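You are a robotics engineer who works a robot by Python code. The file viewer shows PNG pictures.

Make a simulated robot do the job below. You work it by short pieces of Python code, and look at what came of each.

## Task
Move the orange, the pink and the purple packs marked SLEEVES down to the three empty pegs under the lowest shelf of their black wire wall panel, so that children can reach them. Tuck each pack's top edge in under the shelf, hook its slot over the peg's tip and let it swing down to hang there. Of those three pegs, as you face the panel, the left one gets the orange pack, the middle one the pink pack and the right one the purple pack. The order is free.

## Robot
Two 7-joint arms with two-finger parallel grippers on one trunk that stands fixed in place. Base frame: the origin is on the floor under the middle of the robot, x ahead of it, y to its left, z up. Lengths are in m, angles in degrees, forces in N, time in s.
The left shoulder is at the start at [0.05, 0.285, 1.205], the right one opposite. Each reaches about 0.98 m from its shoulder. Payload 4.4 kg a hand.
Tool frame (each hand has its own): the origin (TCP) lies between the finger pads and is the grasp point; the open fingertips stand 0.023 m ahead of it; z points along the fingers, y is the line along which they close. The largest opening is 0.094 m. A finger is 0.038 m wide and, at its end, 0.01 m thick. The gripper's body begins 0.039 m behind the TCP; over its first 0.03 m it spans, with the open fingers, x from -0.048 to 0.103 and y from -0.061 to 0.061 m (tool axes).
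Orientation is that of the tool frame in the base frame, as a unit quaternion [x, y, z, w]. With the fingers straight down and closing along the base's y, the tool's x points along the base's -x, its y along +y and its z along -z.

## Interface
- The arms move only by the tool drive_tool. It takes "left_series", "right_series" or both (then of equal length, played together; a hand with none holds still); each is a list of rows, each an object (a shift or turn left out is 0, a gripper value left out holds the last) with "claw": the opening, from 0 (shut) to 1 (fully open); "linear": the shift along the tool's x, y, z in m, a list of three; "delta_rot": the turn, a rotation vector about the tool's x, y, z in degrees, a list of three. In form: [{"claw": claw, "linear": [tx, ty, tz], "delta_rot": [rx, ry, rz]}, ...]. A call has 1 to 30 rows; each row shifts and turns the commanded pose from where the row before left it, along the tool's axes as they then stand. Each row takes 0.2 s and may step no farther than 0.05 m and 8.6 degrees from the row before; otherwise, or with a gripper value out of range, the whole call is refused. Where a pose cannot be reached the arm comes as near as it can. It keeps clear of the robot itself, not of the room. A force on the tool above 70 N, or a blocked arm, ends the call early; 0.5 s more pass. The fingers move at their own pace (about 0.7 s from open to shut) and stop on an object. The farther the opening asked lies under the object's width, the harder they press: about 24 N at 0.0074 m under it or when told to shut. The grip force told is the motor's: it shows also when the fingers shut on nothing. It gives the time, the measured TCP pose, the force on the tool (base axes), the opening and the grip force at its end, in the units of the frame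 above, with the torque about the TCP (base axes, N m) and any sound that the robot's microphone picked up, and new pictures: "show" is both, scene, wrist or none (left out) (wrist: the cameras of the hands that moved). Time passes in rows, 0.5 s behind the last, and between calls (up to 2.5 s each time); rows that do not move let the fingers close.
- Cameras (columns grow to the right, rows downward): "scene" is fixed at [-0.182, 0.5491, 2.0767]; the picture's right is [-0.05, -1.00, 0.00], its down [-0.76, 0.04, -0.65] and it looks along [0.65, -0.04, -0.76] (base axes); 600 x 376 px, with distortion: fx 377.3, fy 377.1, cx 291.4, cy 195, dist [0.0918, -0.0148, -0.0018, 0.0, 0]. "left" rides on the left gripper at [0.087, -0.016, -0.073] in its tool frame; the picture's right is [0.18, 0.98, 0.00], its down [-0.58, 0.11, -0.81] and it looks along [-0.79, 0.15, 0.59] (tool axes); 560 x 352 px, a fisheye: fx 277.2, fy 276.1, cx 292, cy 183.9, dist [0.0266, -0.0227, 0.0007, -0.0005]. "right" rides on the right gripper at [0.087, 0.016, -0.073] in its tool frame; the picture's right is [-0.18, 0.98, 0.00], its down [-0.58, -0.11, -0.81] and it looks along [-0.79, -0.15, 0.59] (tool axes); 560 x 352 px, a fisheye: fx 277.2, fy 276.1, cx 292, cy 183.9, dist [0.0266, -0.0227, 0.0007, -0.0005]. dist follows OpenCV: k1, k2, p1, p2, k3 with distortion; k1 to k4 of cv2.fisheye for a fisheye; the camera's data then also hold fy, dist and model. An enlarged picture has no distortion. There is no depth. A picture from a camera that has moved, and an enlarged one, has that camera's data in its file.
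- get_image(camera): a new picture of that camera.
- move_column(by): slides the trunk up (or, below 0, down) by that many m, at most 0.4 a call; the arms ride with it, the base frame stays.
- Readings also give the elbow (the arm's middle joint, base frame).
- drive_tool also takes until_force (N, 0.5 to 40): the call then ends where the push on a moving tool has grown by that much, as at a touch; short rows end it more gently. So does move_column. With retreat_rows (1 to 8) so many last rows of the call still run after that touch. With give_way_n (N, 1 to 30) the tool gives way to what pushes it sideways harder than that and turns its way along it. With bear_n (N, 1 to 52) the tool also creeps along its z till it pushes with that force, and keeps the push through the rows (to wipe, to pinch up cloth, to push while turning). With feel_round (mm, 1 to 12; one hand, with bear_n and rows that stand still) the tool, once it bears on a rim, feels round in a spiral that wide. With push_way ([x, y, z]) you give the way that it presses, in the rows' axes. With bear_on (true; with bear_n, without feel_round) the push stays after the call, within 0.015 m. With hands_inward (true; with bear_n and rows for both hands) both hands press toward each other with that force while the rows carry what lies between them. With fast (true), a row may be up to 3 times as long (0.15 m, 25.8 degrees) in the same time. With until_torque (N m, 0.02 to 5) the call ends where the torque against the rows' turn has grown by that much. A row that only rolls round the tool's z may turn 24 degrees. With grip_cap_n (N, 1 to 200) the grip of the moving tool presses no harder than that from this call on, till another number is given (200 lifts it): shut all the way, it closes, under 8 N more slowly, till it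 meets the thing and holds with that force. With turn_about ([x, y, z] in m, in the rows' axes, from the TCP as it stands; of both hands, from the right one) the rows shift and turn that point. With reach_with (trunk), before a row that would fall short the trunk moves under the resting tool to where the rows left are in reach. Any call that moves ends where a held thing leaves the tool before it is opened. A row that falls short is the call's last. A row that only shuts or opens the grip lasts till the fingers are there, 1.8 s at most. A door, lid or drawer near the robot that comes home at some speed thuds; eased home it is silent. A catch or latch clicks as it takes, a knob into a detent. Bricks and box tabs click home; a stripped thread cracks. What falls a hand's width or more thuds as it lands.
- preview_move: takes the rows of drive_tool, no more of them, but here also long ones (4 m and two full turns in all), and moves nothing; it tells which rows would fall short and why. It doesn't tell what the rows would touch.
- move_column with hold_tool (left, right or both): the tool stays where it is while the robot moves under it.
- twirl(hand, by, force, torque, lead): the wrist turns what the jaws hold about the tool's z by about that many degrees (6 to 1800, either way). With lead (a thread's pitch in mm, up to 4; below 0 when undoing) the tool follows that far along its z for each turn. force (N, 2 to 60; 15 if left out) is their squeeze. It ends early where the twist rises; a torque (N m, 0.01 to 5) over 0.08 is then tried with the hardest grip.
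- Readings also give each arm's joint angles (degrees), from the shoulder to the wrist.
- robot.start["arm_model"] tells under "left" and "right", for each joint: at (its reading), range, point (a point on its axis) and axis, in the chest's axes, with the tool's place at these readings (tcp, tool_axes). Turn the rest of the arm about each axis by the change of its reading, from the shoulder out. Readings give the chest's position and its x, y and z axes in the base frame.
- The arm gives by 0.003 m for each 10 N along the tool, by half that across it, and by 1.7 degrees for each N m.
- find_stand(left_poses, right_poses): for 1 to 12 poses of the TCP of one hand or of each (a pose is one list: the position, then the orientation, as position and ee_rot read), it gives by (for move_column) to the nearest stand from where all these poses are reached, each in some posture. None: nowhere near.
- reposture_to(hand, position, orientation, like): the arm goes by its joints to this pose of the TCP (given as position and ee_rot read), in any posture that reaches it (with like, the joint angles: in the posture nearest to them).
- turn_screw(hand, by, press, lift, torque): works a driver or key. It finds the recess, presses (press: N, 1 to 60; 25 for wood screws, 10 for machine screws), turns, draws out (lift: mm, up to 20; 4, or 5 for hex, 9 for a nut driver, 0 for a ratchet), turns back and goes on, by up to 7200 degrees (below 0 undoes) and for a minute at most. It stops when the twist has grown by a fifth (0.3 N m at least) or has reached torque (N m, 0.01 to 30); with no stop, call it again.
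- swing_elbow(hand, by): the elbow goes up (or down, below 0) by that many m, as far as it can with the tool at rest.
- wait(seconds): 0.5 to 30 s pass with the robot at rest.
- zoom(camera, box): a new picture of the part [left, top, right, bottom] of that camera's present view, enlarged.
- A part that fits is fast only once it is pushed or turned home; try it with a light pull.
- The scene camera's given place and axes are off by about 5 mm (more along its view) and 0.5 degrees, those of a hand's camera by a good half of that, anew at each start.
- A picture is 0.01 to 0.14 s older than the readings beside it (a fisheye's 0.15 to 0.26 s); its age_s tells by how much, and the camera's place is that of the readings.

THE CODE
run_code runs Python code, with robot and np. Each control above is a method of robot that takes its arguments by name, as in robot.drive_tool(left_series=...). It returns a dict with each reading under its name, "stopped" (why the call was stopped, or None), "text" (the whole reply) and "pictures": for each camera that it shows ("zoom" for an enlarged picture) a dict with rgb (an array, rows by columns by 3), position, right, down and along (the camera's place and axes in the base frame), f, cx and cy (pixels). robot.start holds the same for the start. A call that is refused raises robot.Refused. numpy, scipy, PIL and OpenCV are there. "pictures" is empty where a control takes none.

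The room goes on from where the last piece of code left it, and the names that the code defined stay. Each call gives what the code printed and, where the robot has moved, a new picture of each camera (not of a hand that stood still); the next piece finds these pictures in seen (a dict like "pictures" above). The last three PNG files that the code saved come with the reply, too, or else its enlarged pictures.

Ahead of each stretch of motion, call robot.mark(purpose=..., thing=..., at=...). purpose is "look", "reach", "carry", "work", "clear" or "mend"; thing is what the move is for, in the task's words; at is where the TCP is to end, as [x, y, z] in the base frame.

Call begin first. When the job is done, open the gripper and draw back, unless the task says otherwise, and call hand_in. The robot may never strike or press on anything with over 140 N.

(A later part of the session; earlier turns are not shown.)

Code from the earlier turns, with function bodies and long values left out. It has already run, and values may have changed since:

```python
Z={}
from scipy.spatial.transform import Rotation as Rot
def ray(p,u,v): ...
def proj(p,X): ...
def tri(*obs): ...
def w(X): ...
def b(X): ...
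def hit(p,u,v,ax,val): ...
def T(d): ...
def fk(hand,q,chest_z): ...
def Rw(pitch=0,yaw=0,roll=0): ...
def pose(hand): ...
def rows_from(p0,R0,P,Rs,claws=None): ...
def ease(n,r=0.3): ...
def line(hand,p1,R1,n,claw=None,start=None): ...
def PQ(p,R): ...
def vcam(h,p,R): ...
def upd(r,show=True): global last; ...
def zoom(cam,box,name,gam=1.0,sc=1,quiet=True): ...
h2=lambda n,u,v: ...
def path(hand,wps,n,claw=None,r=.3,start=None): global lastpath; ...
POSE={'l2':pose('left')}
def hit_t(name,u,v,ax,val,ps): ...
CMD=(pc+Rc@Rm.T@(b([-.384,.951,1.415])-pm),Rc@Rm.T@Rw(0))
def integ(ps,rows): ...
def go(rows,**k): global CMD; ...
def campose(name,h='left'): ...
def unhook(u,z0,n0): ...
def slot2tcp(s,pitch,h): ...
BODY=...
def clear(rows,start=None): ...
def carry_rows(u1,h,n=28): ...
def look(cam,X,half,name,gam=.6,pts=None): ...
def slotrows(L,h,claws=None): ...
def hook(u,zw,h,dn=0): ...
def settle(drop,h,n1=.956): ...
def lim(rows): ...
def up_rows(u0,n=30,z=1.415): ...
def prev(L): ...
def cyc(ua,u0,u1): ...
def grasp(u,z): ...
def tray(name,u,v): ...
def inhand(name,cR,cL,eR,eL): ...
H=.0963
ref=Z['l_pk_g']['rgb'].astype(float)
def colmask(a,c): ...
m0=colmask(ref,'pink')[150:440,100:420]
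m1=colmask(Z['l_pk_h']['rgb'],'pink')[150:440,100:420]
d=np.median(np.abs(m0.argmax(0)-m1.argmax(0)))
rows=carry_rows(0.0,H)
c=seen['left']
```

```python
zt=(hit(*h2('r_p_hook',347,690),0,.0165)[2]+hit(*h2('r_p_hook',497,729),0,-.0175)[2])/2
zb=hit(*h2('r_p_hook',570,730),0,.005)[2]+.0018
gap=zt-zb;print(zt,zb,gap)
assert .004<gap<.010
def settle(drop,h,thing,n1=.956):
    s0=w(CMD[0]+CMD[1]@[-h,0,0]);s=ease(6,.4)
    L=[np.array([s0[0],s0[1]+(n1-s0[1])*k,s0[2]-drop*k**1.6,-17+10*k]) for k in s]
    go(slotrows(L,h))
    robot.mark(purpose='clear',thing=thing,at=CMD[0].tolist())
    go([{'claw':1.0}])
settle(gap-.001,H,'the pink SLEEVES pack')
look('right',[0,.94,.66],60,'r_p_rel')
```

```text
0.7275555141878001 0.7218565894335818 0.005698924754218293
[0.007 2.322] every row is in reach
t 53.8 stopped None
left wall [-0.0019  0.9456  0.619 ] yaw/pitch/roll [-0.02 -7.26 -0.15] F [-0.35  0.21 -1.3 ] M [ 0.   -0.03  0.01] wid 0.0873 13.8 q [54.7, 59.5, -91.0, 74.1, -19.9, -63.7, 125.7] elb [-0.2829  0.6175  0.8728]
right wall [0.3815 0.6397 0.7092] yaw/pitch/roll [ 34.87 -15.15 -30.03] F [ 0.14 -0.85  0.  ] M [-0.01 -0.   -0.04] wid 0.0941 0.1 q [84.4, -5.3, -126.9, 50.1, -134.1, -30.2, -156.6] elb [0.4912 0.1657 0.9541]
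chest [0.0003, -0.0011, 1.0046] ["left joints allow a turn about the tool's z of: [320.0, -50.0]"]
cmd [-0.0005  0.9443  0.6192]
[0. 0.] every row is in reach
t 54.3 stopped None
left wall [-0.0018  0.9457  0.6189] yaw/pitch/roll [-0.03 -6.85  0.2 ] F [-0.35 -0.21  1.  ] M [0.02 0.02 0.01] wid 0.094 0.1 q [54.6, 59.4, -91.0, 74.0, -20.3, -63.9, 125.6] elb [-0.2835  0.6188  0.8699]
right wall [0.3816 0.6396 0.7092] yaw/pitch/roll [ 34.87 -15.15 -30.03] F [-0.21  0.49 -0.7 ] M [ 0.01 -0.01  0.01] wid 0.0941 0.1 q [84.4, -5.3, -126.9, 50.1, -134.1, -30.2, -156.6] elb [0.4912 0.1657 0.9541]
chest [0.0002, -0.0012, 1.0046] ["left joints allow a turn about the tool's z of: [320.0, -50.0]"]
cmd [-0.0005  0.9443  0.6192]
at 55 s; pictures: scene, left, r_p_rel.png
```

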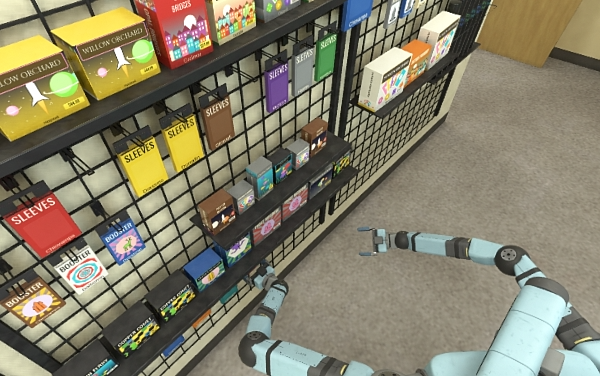

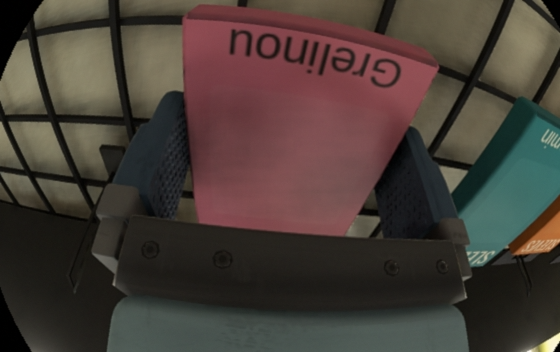

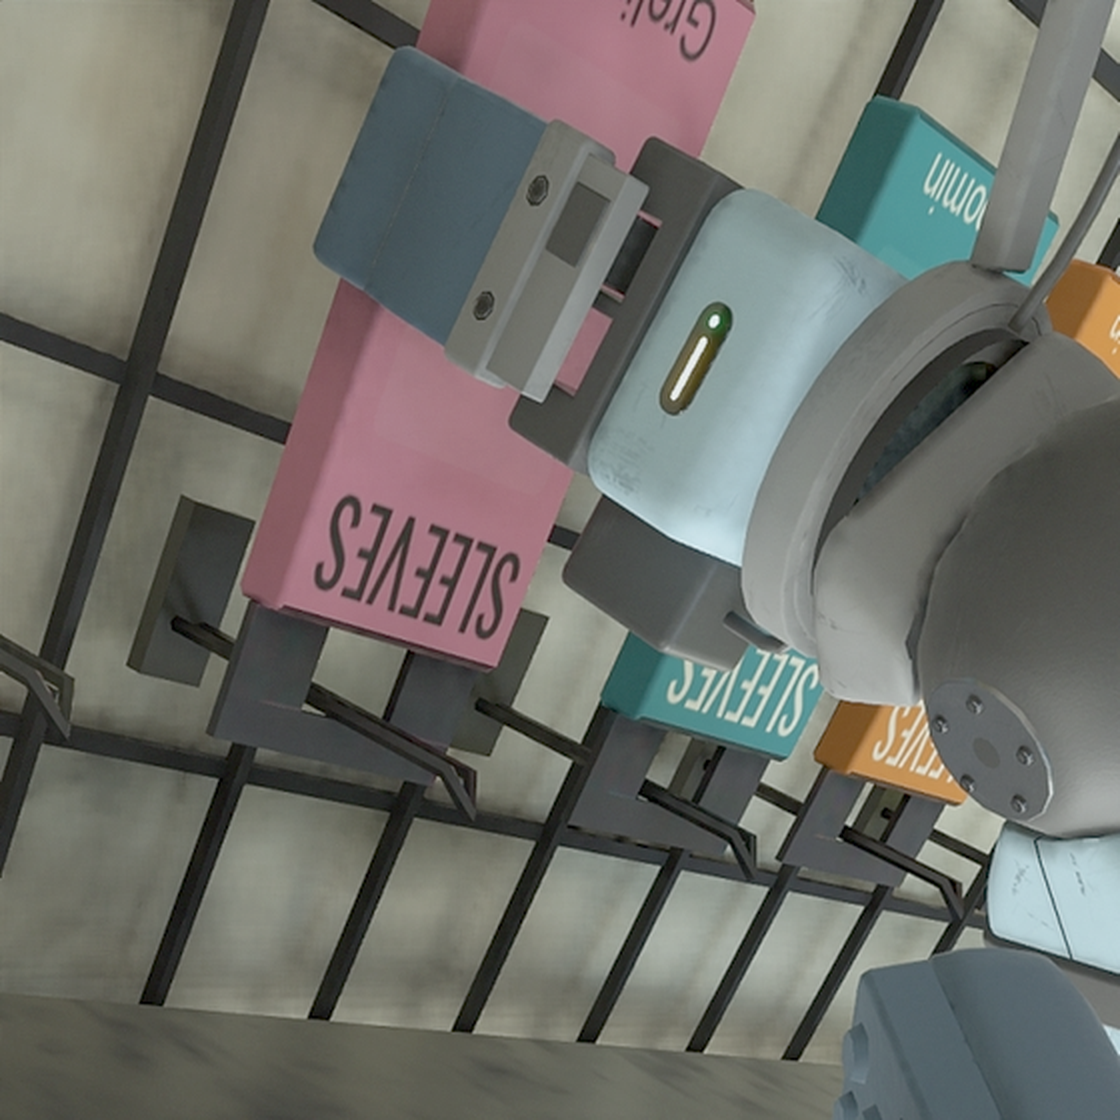

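```python
prev(cyc(0,.1915,.138)+[([.138,.8,.63],-7)])
rows=up_rows(.1915,28);assert clear(rows)>.025
robot.mark(purpose='reach',thing='the purple SLEEVES pack',at=b([.1915,.952,1.415]).tolist())
go(rows)
zoom('left',[205,120,340,230],'l_pu_top',.7,2)
zoom('left',[160,0,440,230],'l_pu_all',.8,2)
zoom('right',[240,0,450,150],'r_all3',.6,1)
```

```text
every row is in reach
{'low': 0.034, 'lowbox': 0.09, 'mid': 0.082, 'midbox': 0.114, 'top': 0.107, 'boost': 0.411} min n 0.731 [0.043 0.393]
[0.043 0.393] every row is in reach
t 62.8 stopped None
left wall [0.1901 0.876  1.4136] yaw/pitch/roll [-0.21 -0.18 -0.01] F [ 1.27 -0.42  0.1 ] M [-0.01  0.01 -0.05] wid 0.094 0.0 q [113.1, 35.2, -66.6, 62.3, 10.4, -79.9, 48.1] elb [-0.0986  0.6251  1.1535]
right wall [0.3816 0.6398 0.7091] yaw/pitch/roll [ 34.87 -15.15 -30.03] F [-0.64 -0.21  0.  ] M [0.01 0.   0.03] wid 0.0941 0.0 q [84.4, -5.3, -126.9, 50.1, -134.1, -30.2, -156.6] elb [0.4912 0.1657 0.9541]
chest [0.0004, -0.0011, 1.0048] ["left joints allow a turn about the tool's z of: [240.0, -160.0]"]
cmd [0.1915 0.875  1.415 ]
at 63 s; pictures: scene, left, l_pu_top.png, l_pu_all.png, r_all3.png
```

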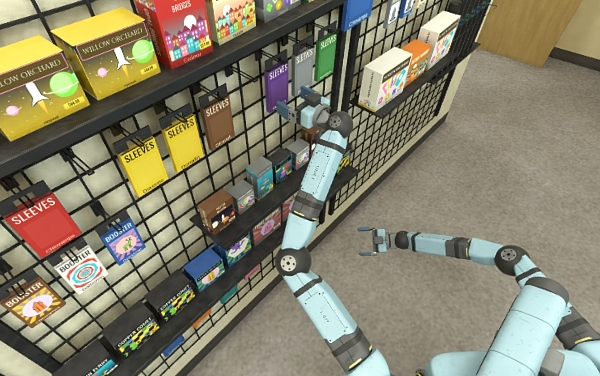

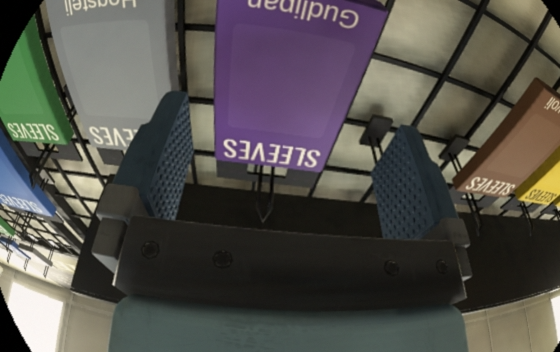

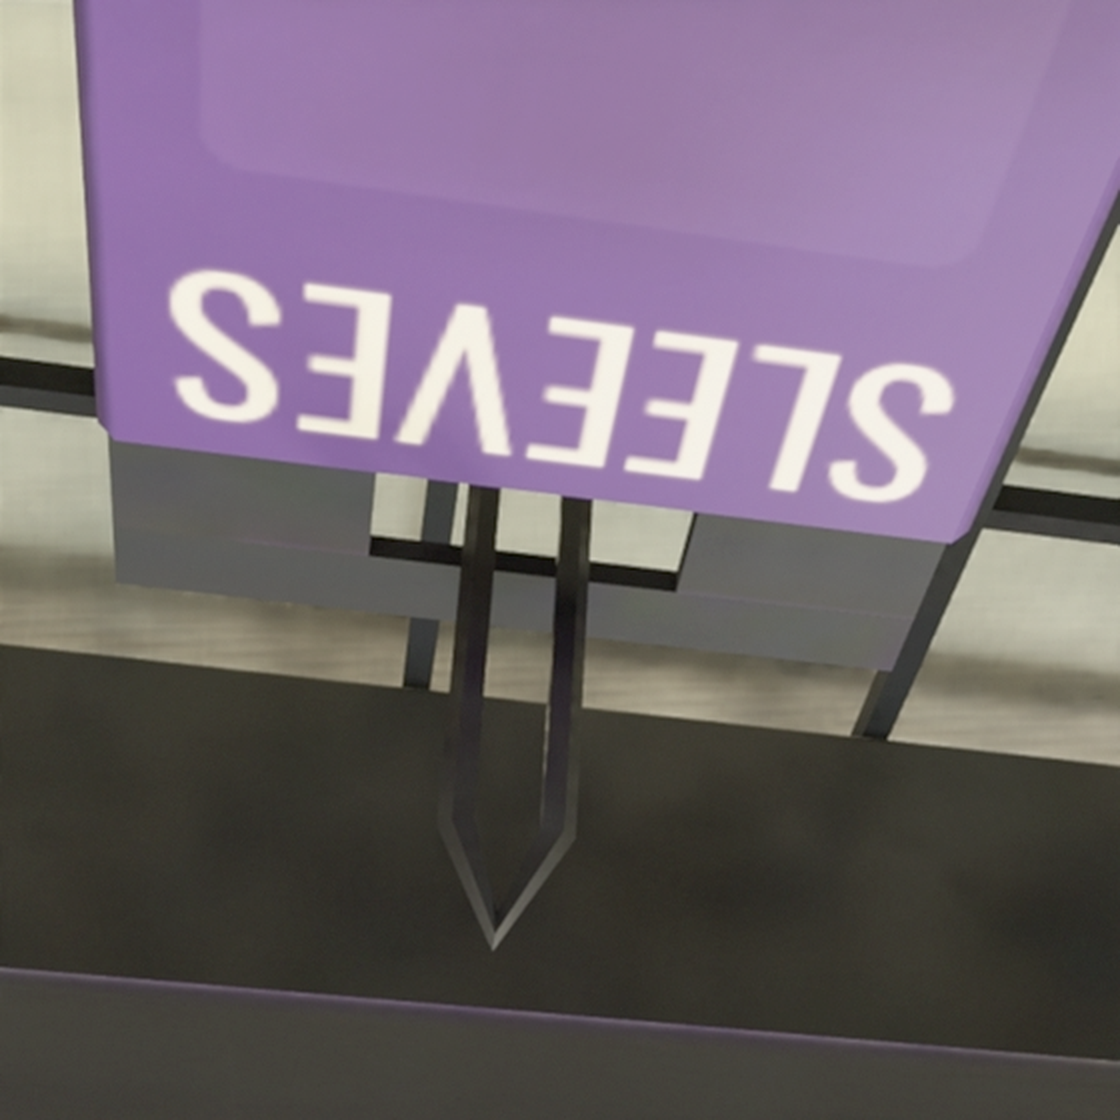

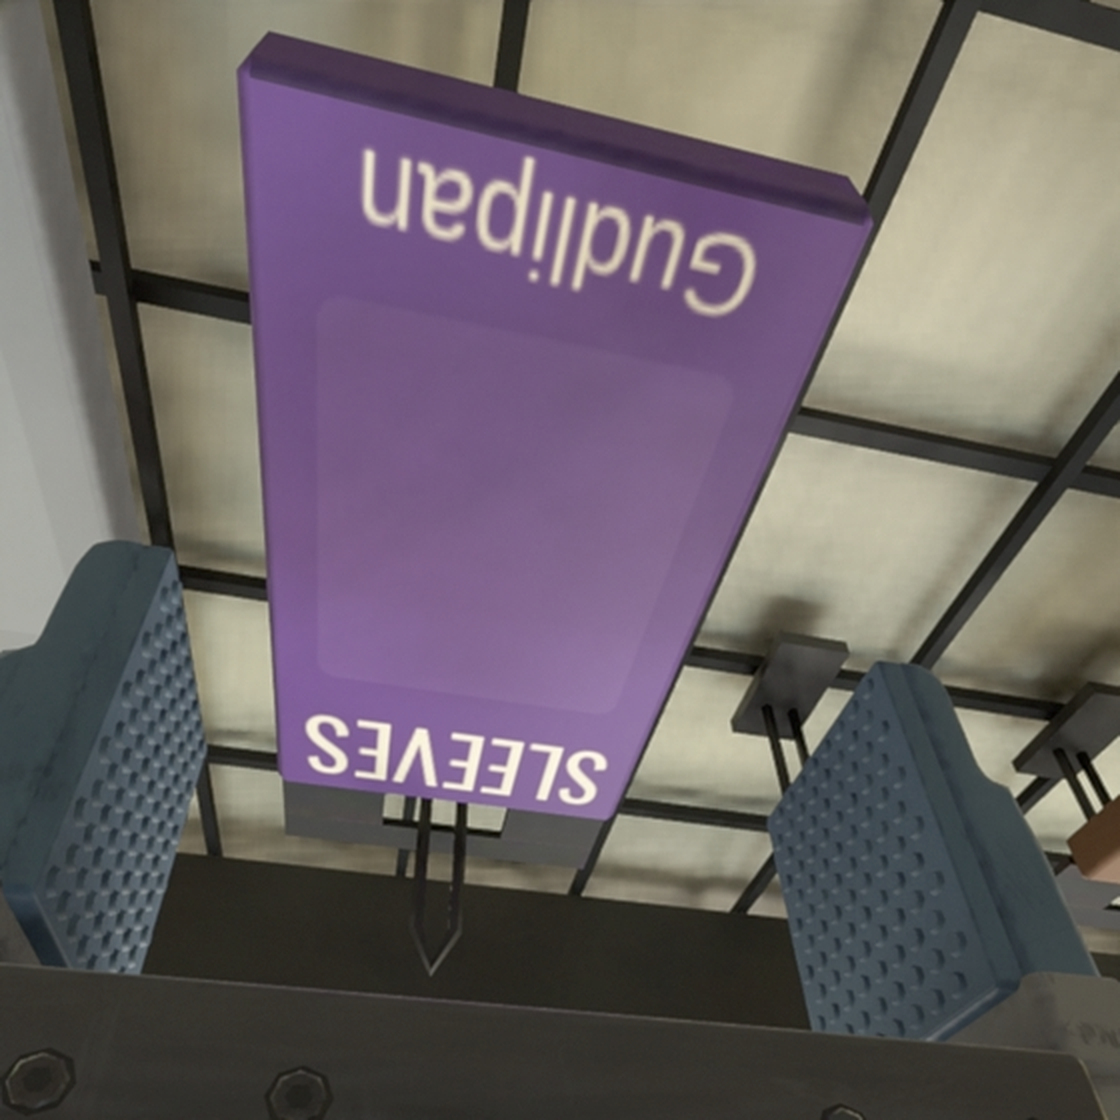

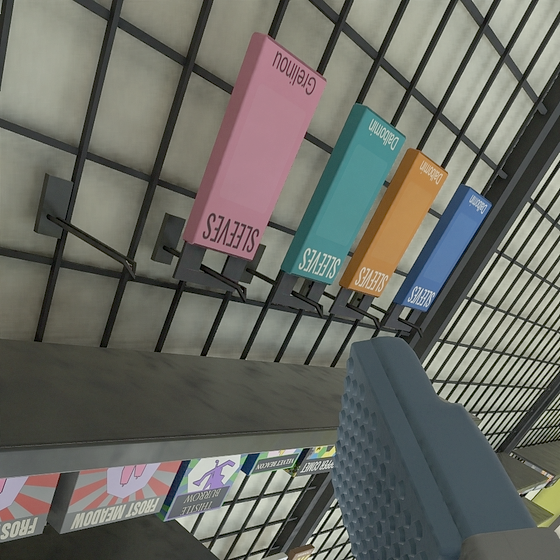

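```python
rows=path('left',[([.192,.885,1.4157],Rw(0)),([.192,.90,1.4157],Rw(0)),([.192,.9515,1.4157],Rw(0))],7,1,start=CMD)
go(rows); go([{'claw':0.0}],grip_cap_n=16)
zoom('left',[140,0,470,240],'l_pu_g',.8,2)
zoom('scene',[235,40,335,130],'s_pu_g',.8,2)
```

```text
[0.014 0.   ] every row is in reach
t 64.4 stopped None
left wall [0.1914 0.9533 1.4158] yaw/pitch/roll [-0.25 -0.07  0.03] F [ 0.07 -0.35 -0.1 ] M [ 0.01 -0.01  0.01] wid 0.094 0.1 q [114.5, 30.2, -67.8, 43.5, 10.5, -66.3, 46.4] elb [-0.068   0.6128  1.1649]
right wall [0.3815 0.6397 0.7092] yaw/pitch/roll [ 34.87 -15.15 -30.03] F [-0.28 -0.57 -0.3 ] M [0.02 0.02 0.02] wid 0.0941 0.0 q [84.4, -5.3, -126.9, 50.1, -134.1, -30.2, -156.6] elb [0.4912 0.1657 0.9541]
chest [0.0003, -0.0013, 1.0046] ["left joints allow a turn about the tool's z of: [240.0, -140.0]"]
cmd [0.192  0.9515 1.4157]
[0. 0.] every row is in reach
t 65.4 stopped None
left wall [0.1912 0.9536 1.4154] yaw/pitch/roll [-0.28 -0.15  0.06] F [-0.35 -0.35 -0.7 ] M [ 0.01 -0.04  0.  ] wid 0.0873 13.0 q [114.5, 30.3, -67.8, 43.6, 10.5, -66.2, 46.4] elb [-0.068   0.6128  1.1649]
right wall [0.3816 0.6396 0.7092] yaw/pitch/roll [ 34.87 -15.15 -30.03] F [ 0.28 -0.14 -0.4 ] M [0.01 0.03 0.01] wid 0.0941 0.0 q [84.4, -5.3, -126.9, 50.1, -134.1, -30.2, -156.6] elb [0.4912 0.1657 0.9541]
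chest [0.0003, -0.0012, 1.0046] ["left joints allow a turn about the tool's z of: [240.0, -140.0]"]
cmd [0.192  0.9515 1.4157]
at 65 s; pictures: scene, left, l_pu_g.png, s_pu_g.png
```

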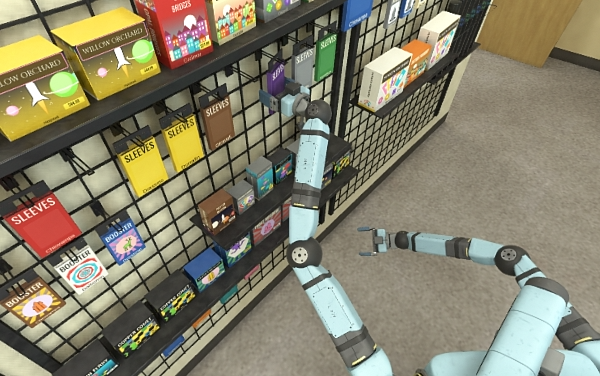

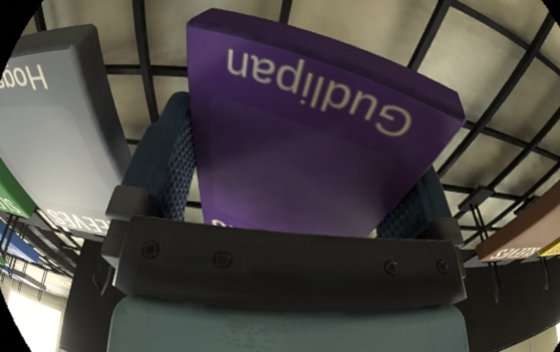

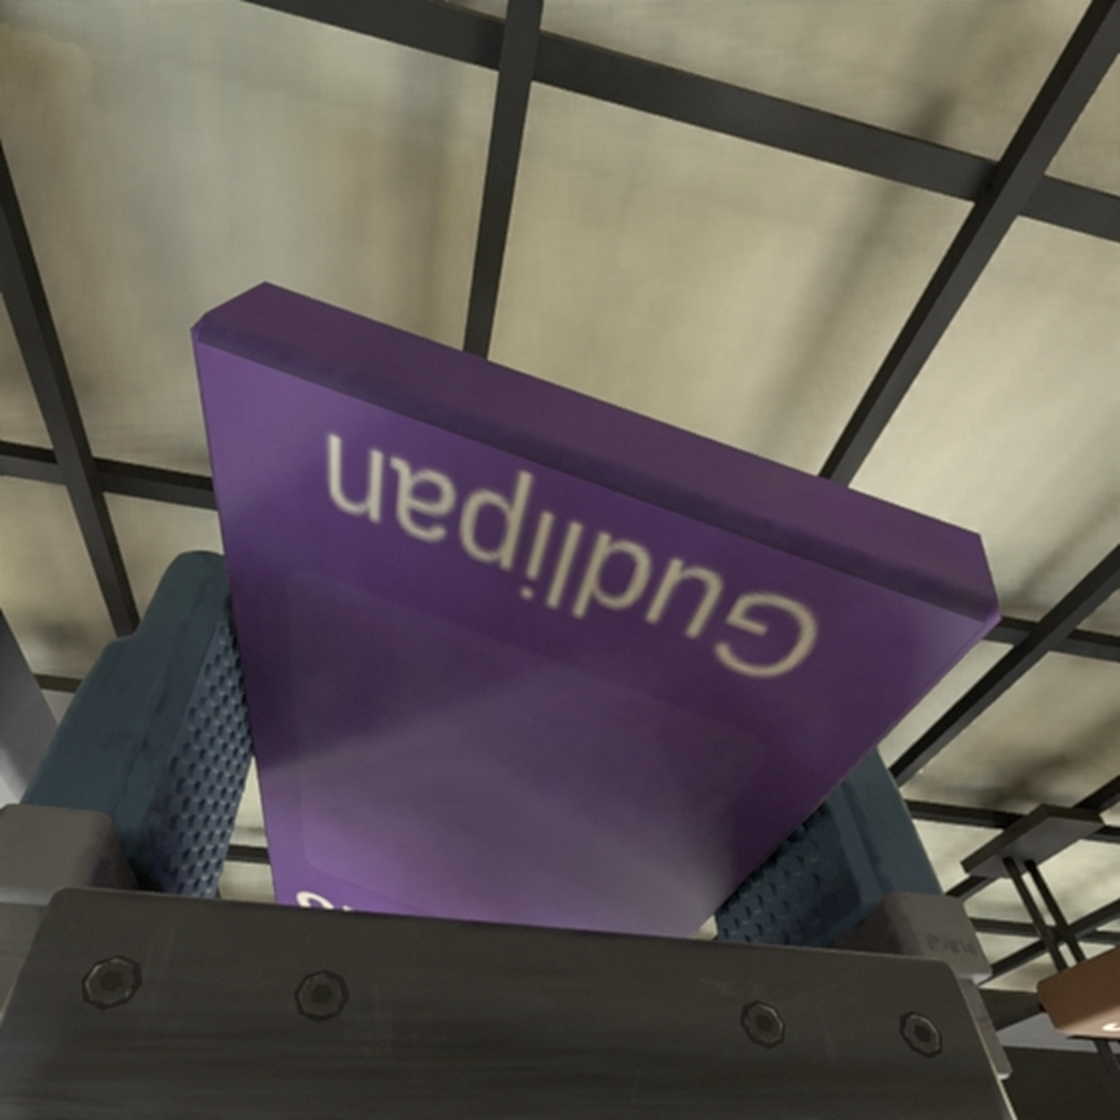

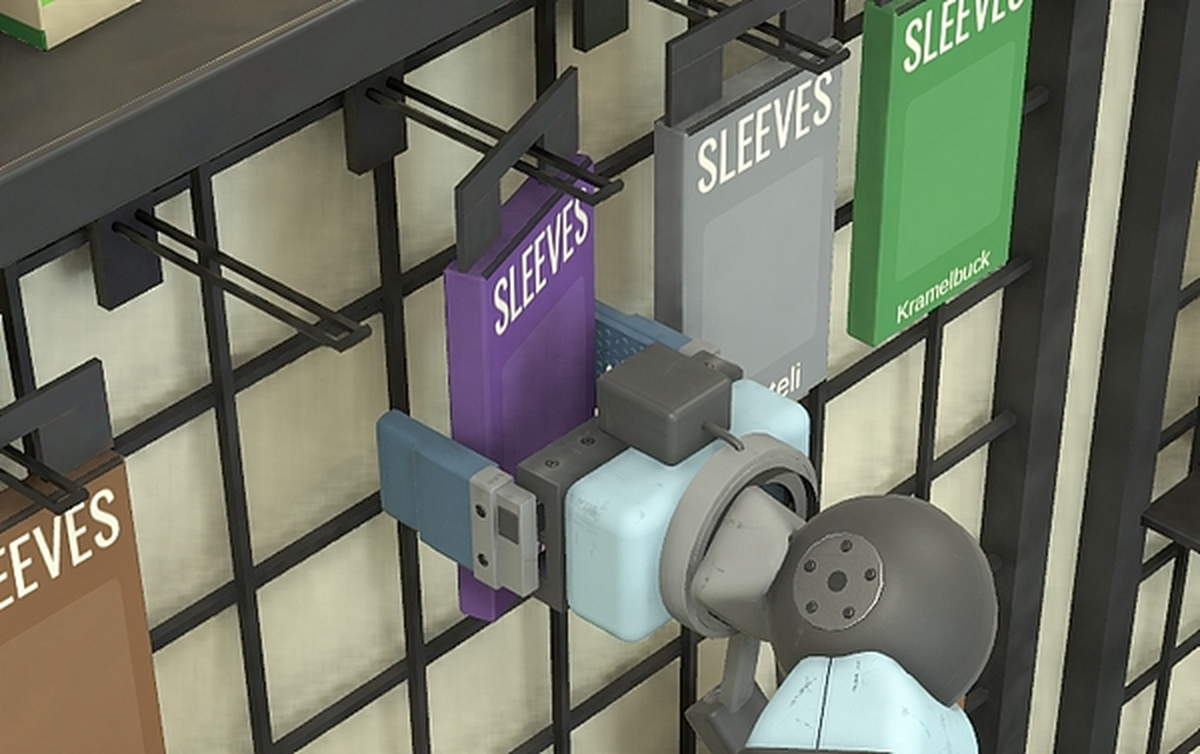

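```python
inhand('l_pu_g',(191,329),(1001,616),(275,903),(697,937))
upd(robot.wait(seconds=1.5))
zoom('left',[140,0,470,240],'l_pu_g2',.8,2)
zoom('scene',[250,45,320,115],'s_pu_g2',.7,2)
```

```text
l_pu_g bottom [ 0.0533 -0.001  -0.0051] rot [-18.229   -1.0451   0.1485] slot [-0.0947 -0.0002 -0.003 ]
t 66.9 stopped None
left wall [0.1912 0.9536 1.4154] yaw/pitch/roll [-0.21 -0.03 -0.07] F [ 0.28  0.14 -0.5 ] M [-0.02 -0.02  0.01] wid 0.0873 12.8 q [114.5, 30.3, -67.8, 43.6, 10.5, -66.2, 46.4] elb [-0.068   0.6128  1.1649]
right wall [0.3815 0.6397 0.7092] yaw/pitch/roll [ 34.87 -15.15 -30.03] F [-0.14  0.14 -1.  ] M [-0.02  0.02  0.  ] wid 0.0941 0.0 q [84.4, -5.3, -126.9, 50.1, -134.1, -30.2, -156.6] elb [0.4912 0.1657 0.9541]
chest [0.0003, -0.0012, 1.0046] []
at 67 s; pictures: scene, l_pu_g2.png, s_pu_g2.png
```

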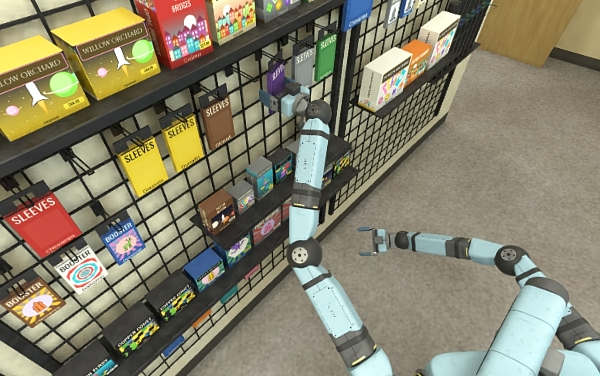

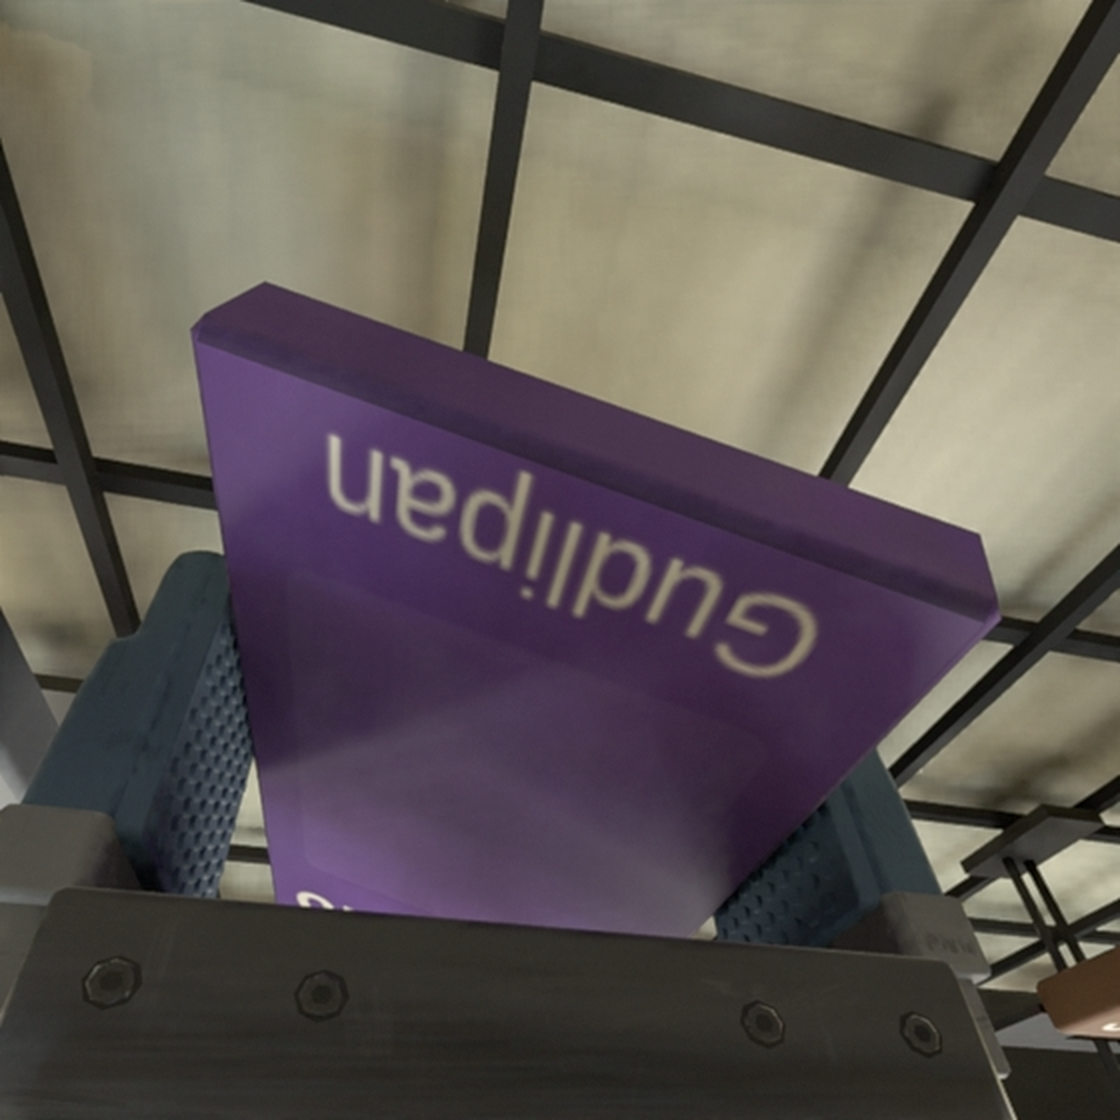

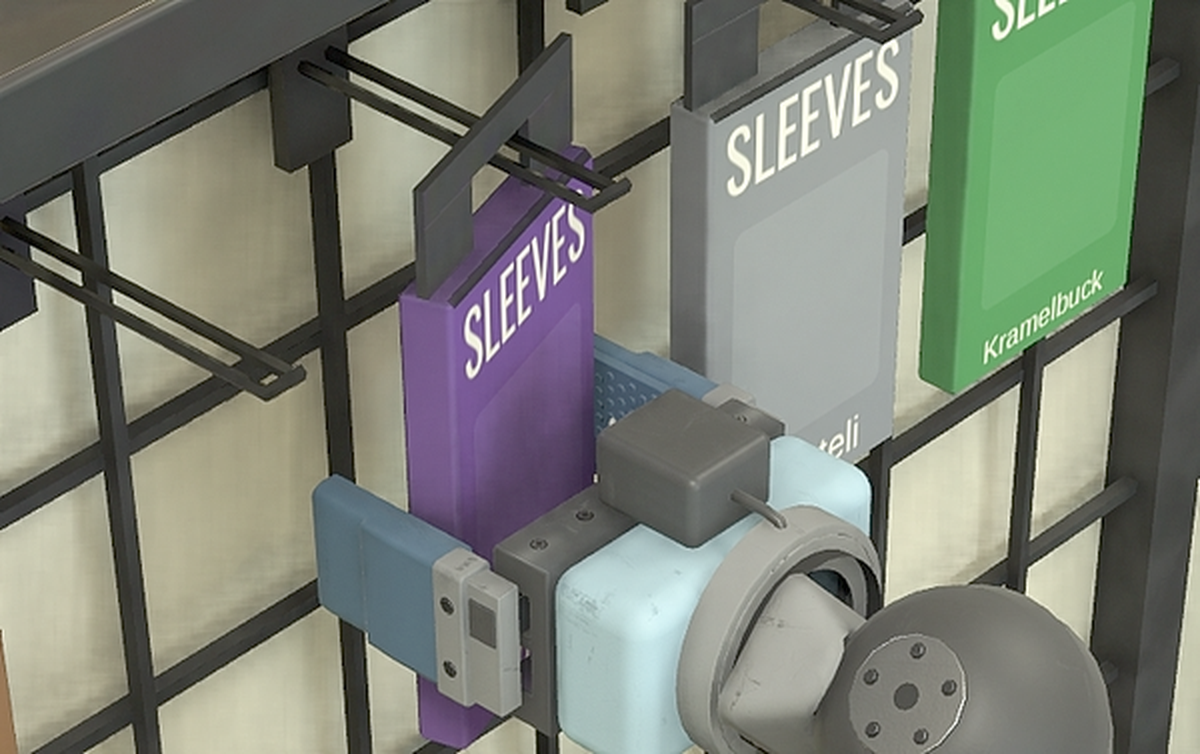

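```python
H=.0962
RREL=Rot.from_rotvec(np.radians([-18.5,0,0])).as_matrix()
def Rh(p,f=1): return Rw(p)@Rot.from_rotvec(np.radians([18.5*f,0,0])).as_matrix()
print('fingers point',w(Rh(0)[:,2]))
def slotrows(L,h,claws=None):
    return rows_from(*CMD,[b(slot2tcp(x[:3],x[3],h)) for x in L],[Rh(x[3]) for x in L],claws)
def carry_rows(u1,h,n=28):
    p0=w(CMD[0]);e=slot2tcp([u1,.885,.732],-20,h)
    return path('left',[([p0[0],.74,1.41],Rh(0,.4)),([(p0[0]+u1)/2,.76,1.05],Rh(-5)),([u1,.72,.75],Rh(-15)),([u1,.70,e[2]],Rh(-20)),(e,Rh(-20))],n,r=.25,start=CMD)
L=[([.192,.87,1.438],Rw(0)),([.18,.79,1.33],Rh(-1,.4)),([.16,.745,1.0],Rh(-10)),([.139,.75,.71],Rh(-18)),([.1385,.853,.643],Rh(-20)),([.1385,.915,.628],Rh(-17)),([.1385,.951,.618],Rh(-3)),([.09,.80,.625],Rh(-3))]
t=robot.preview_move(left_series=rows_from(*CMD,[b(x) for x,_ in L],[R for _,R in L]))['text'];print(t);assert t.startswith('every')
pr,Rr=pose('right');print('right fingertips',[w(pr+Rr@[0,y,.023]) for y in(-.06,.06)])
robot.mark(purpose='carry',thing='the purple SLEEVES pack',at=b([.1385,.95,.618]).tolist())
unhook(.192,1.4157,.9515)
zoom('left',[140,0,470,240],'l_pu_h',.8,2)
zoom('scene',[245,40,355,140],'s_pu_h',.8,2)
```

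```text
fingers point [0.3173 0.9483 0.    ]
every row is in reach
right fingertips [array([0.4069, 0.6941, 0.7322]), array([0.3307, 0.6218, 0.6742])]
[0.013 0.   ] every row is in reach
t 69.3 stopped None
left wall [0.1919 0.8683 1.4363] yaw/pitch/roll [-0.28 -0.15  0.06] F [-0.42  0.42 -0.8 ] M [0.   0.   0.01] wid 0.0873 13.1 q [114.9, 33.3, -65.9, 59.9, 10.4, -80.1, 46.3] elb [-0.0884  0.6163  1.1628]
right wall [0.3815 0.6397 0.7091] yaw/pitch/roll [ 34.87 -15.15 -30.03] F [0.92 0.21 0.5 ] M [ 0.01 -0.02  0.04] wid 0.0941 0.0 q [84.4, -5.3, -126.9, 50.1, -134.1, -30.2, -156.6] elb [0.4912 0.1657 0.9541]
chest [0.0004, -0.0012, 1.0046] ["left joints allow a turn about the tool's z of: [240.0, -160.0]"]
cmd [0.192  0.8685 1.4377]
at 69 s; pictures: scene, left, l_pu_h.png, s_pu_h.png
```

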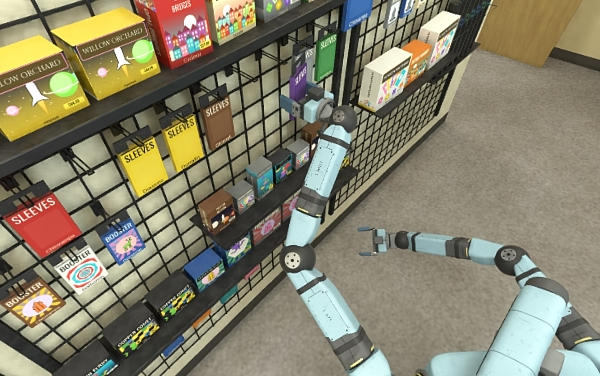

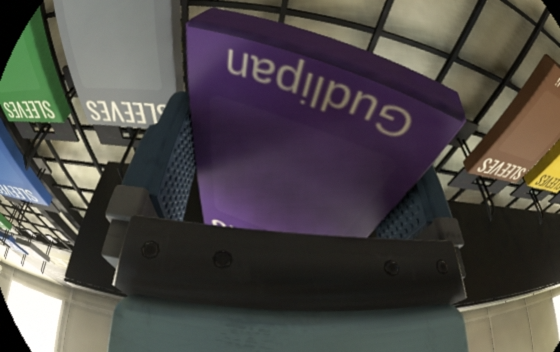

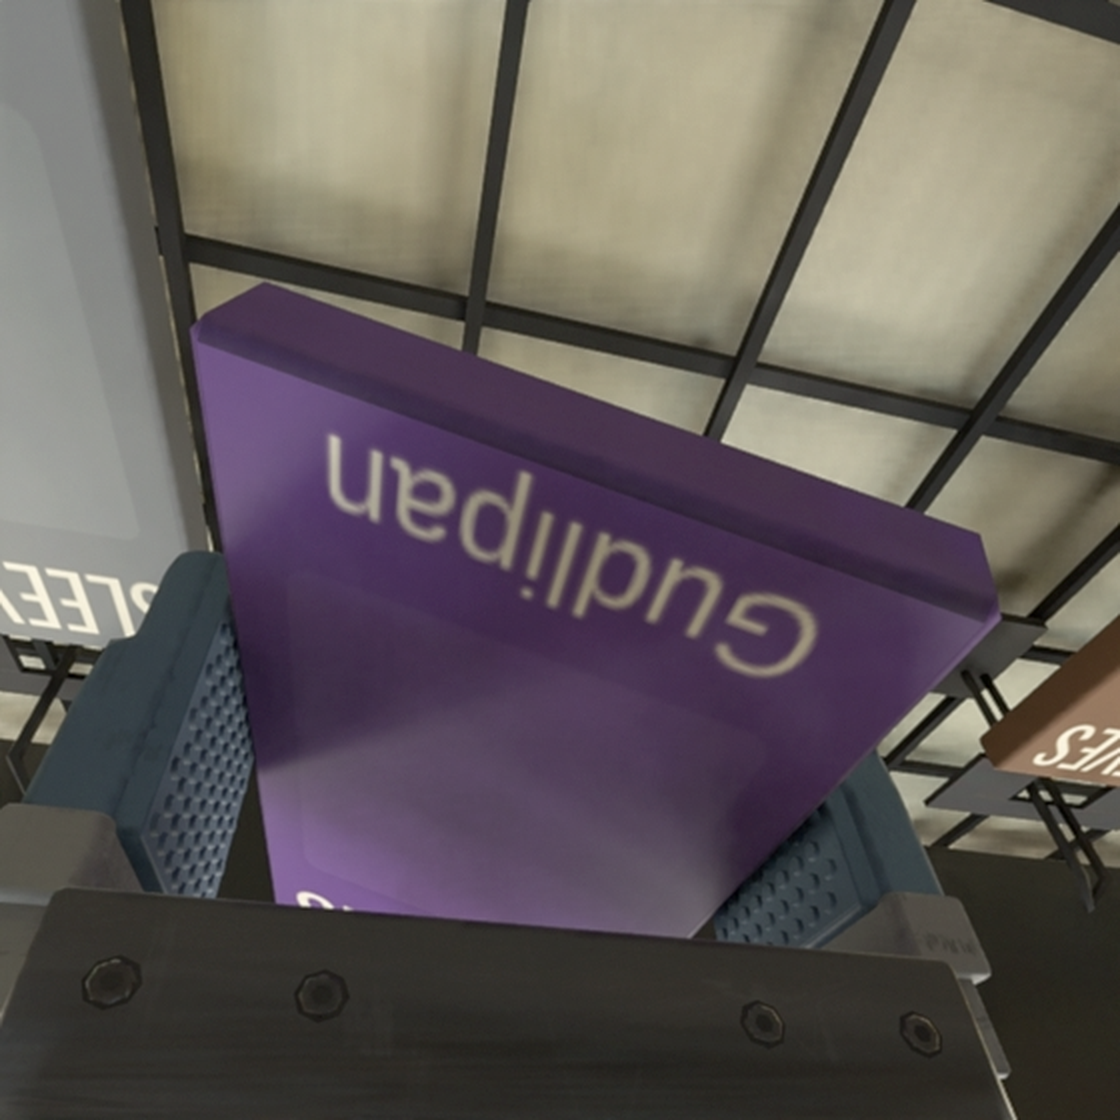

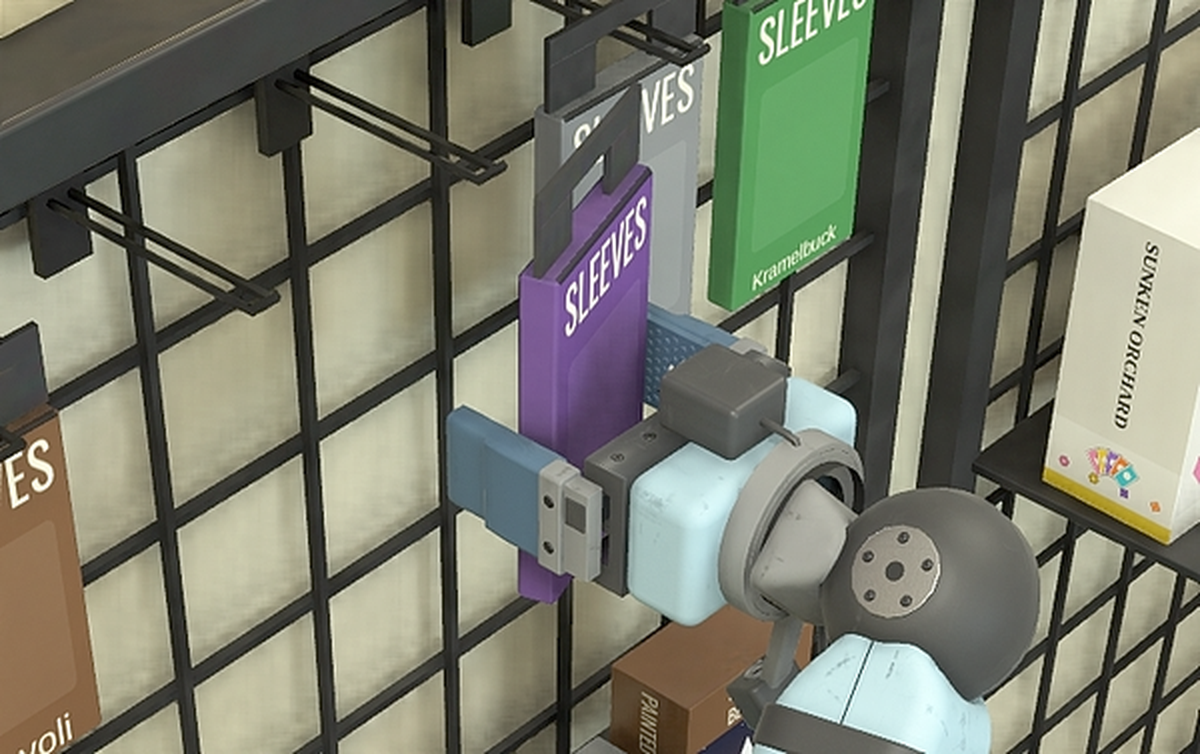

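```python
BODY0=BODY.copy(); BODY[:6]=(BODY0[:6]*[1,.75,1])@RREL.T
rows=carry_rows(.1385,H);assert clear(rows)>.03
go(rows)
look('right',[.1385,.90,.71],36,'r_u_pre')
zoom('left',[140,0,470,240],'l_pu_pre',.8,1)
```

```text
{'low': 0.043, 'lowbox': 0.098, 'mid': 0.05, 'midbox': 0.082, 'top': 0.085, 'boost': 0.472} min n 0.737 [0.039 1.634]
[0.039 1.634] every row is in reach
t 75.2 stopped None
left wall [0.1393 0.8539 0.6405] yaw/pitch/roll [-19.94 -18.88  -6.46] F [ 0.57 -0.28 -0.8 ] M [0.01 0.   0.  ] wid 0.0873 12.9 q [53.9, 56.7, -83.3, 87.3, -12.9, -54.5, 113.2] elb [-0.2659  0.6184  0.8643]
right wall [0.3815 0.6397 0.709 ] yaw/pitch/roll [ 34.87 -15.15 -30.03] F [-0.28 -0.28 -0.4 ] M [ 0.01 -0.01  0.01] wid 0.0941 0.1 q [84.2, -5.4, -126.9, 50.0, -134.2, -30.3, -156.6] elb [0.4899 0.1632 0.9517]
chest [-0.0006, -0.0003, 1.0063] ["left joints allow a turn about the tool's z of: [320.0, -150.0]"]
cmd [0.1385 0.8521 0.6416]
at 75 s; pictures: scene, left, r_u_pre.png, l_pu_pre.png
```

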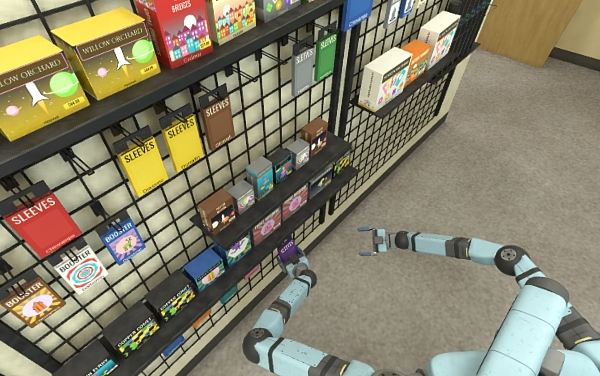

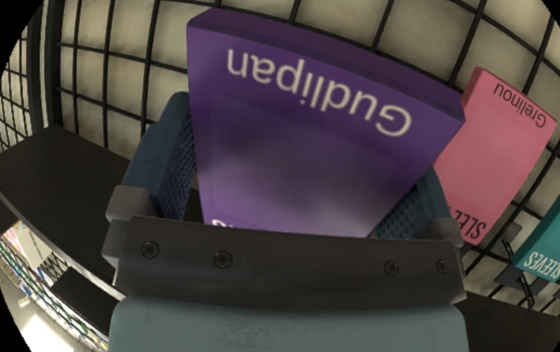

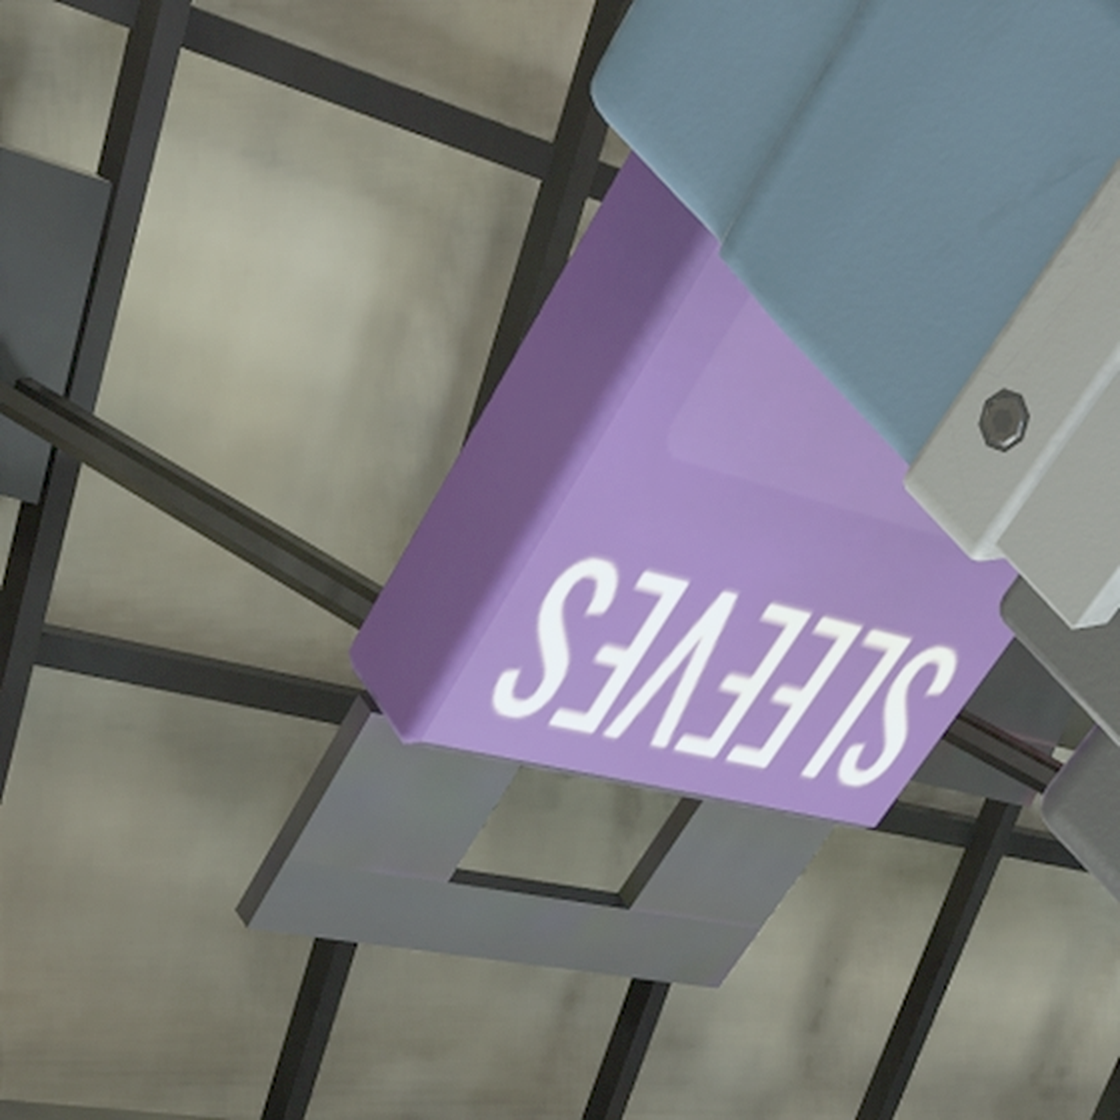

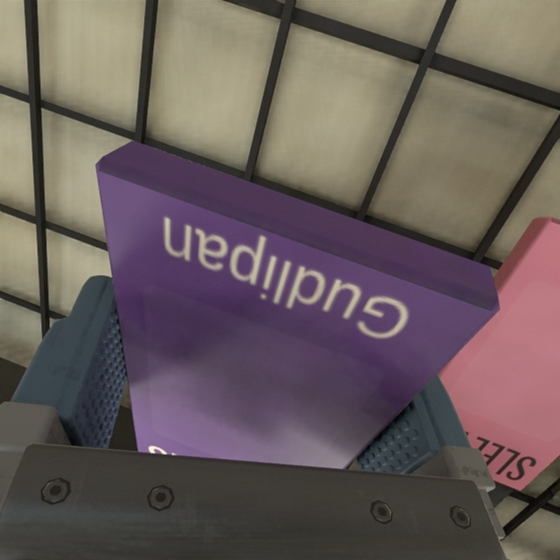

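```python
a=hit(*h2('r_u_pre',449,882),0,.1385+.017);c=hit(*h2('r_u_pre',629,909),0,.1385-.017)
print('slot top',a,c,'tab',hit(*h2('r_u_pre',247,926),0,.1385+.044),hit(*h2('r_u_pre',719,987),0,.1385-.044))
wz=hit(*h2('r_u_pre',355,611),0,.1435);print('wire',wz)
zs=(a[2]+c[2])/2-.0094; zw=.732-(zs-wz[2]);print('zw',zw)
assert abs(zw-.7225)<.003 and abs((a[1]+c[1])/2-.884)<.005
hook(.1385,zw-.0005,H)
look('right',[.1385,.935,.71],38,'r_u_hook')
```

```text
slot top [0.1555 0.8845 0.7381] [0.1215 0.8858 0.7384] tab [0.1825 0.8873 0.7474] [0.0945 0.8898 0.7478]
wire [0.1435 0.9279 0.72  ]
zw 0.7231325144973411
[0.009 1.   ] every row is in reach
t 78.3 stopped None
left wall [0.1391 0.9155 0.6267] yaw/pitch/roll [-19.41 -16.09  -5.47] F [ 0.07  0.78 -1.6 ] M [-0.01 -0.01 -0.01] wid 0.0873 12.8 q [54.8, 53.1, -83.2, 74.6, -17.5, -46.7, 116.5] elb [-0.2376  0.6182  0.8516]
right wall [0.3816 0.6398 0.7091] yaw/pitch/roll [ 34.87 -15.15 -30.03] F [-0.28  0.28 -1.  ] M [-0.01  0.04 -0.03] wid 0.0941 0.1 q [84.4, -5.3, -126.9, 50.1, -134.1, -30.2, -156.6] elb [0.4917 0.1666 0.9476]
chest [0.0004, 0.0005, 1.0048] ["left joints allow a turn about the tool's z of: [320.0, -160.0]"]
cmd [0.1385 0.9149 0.6271]
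at 78 s; pictures: scene, left, r_u_hook.png
```

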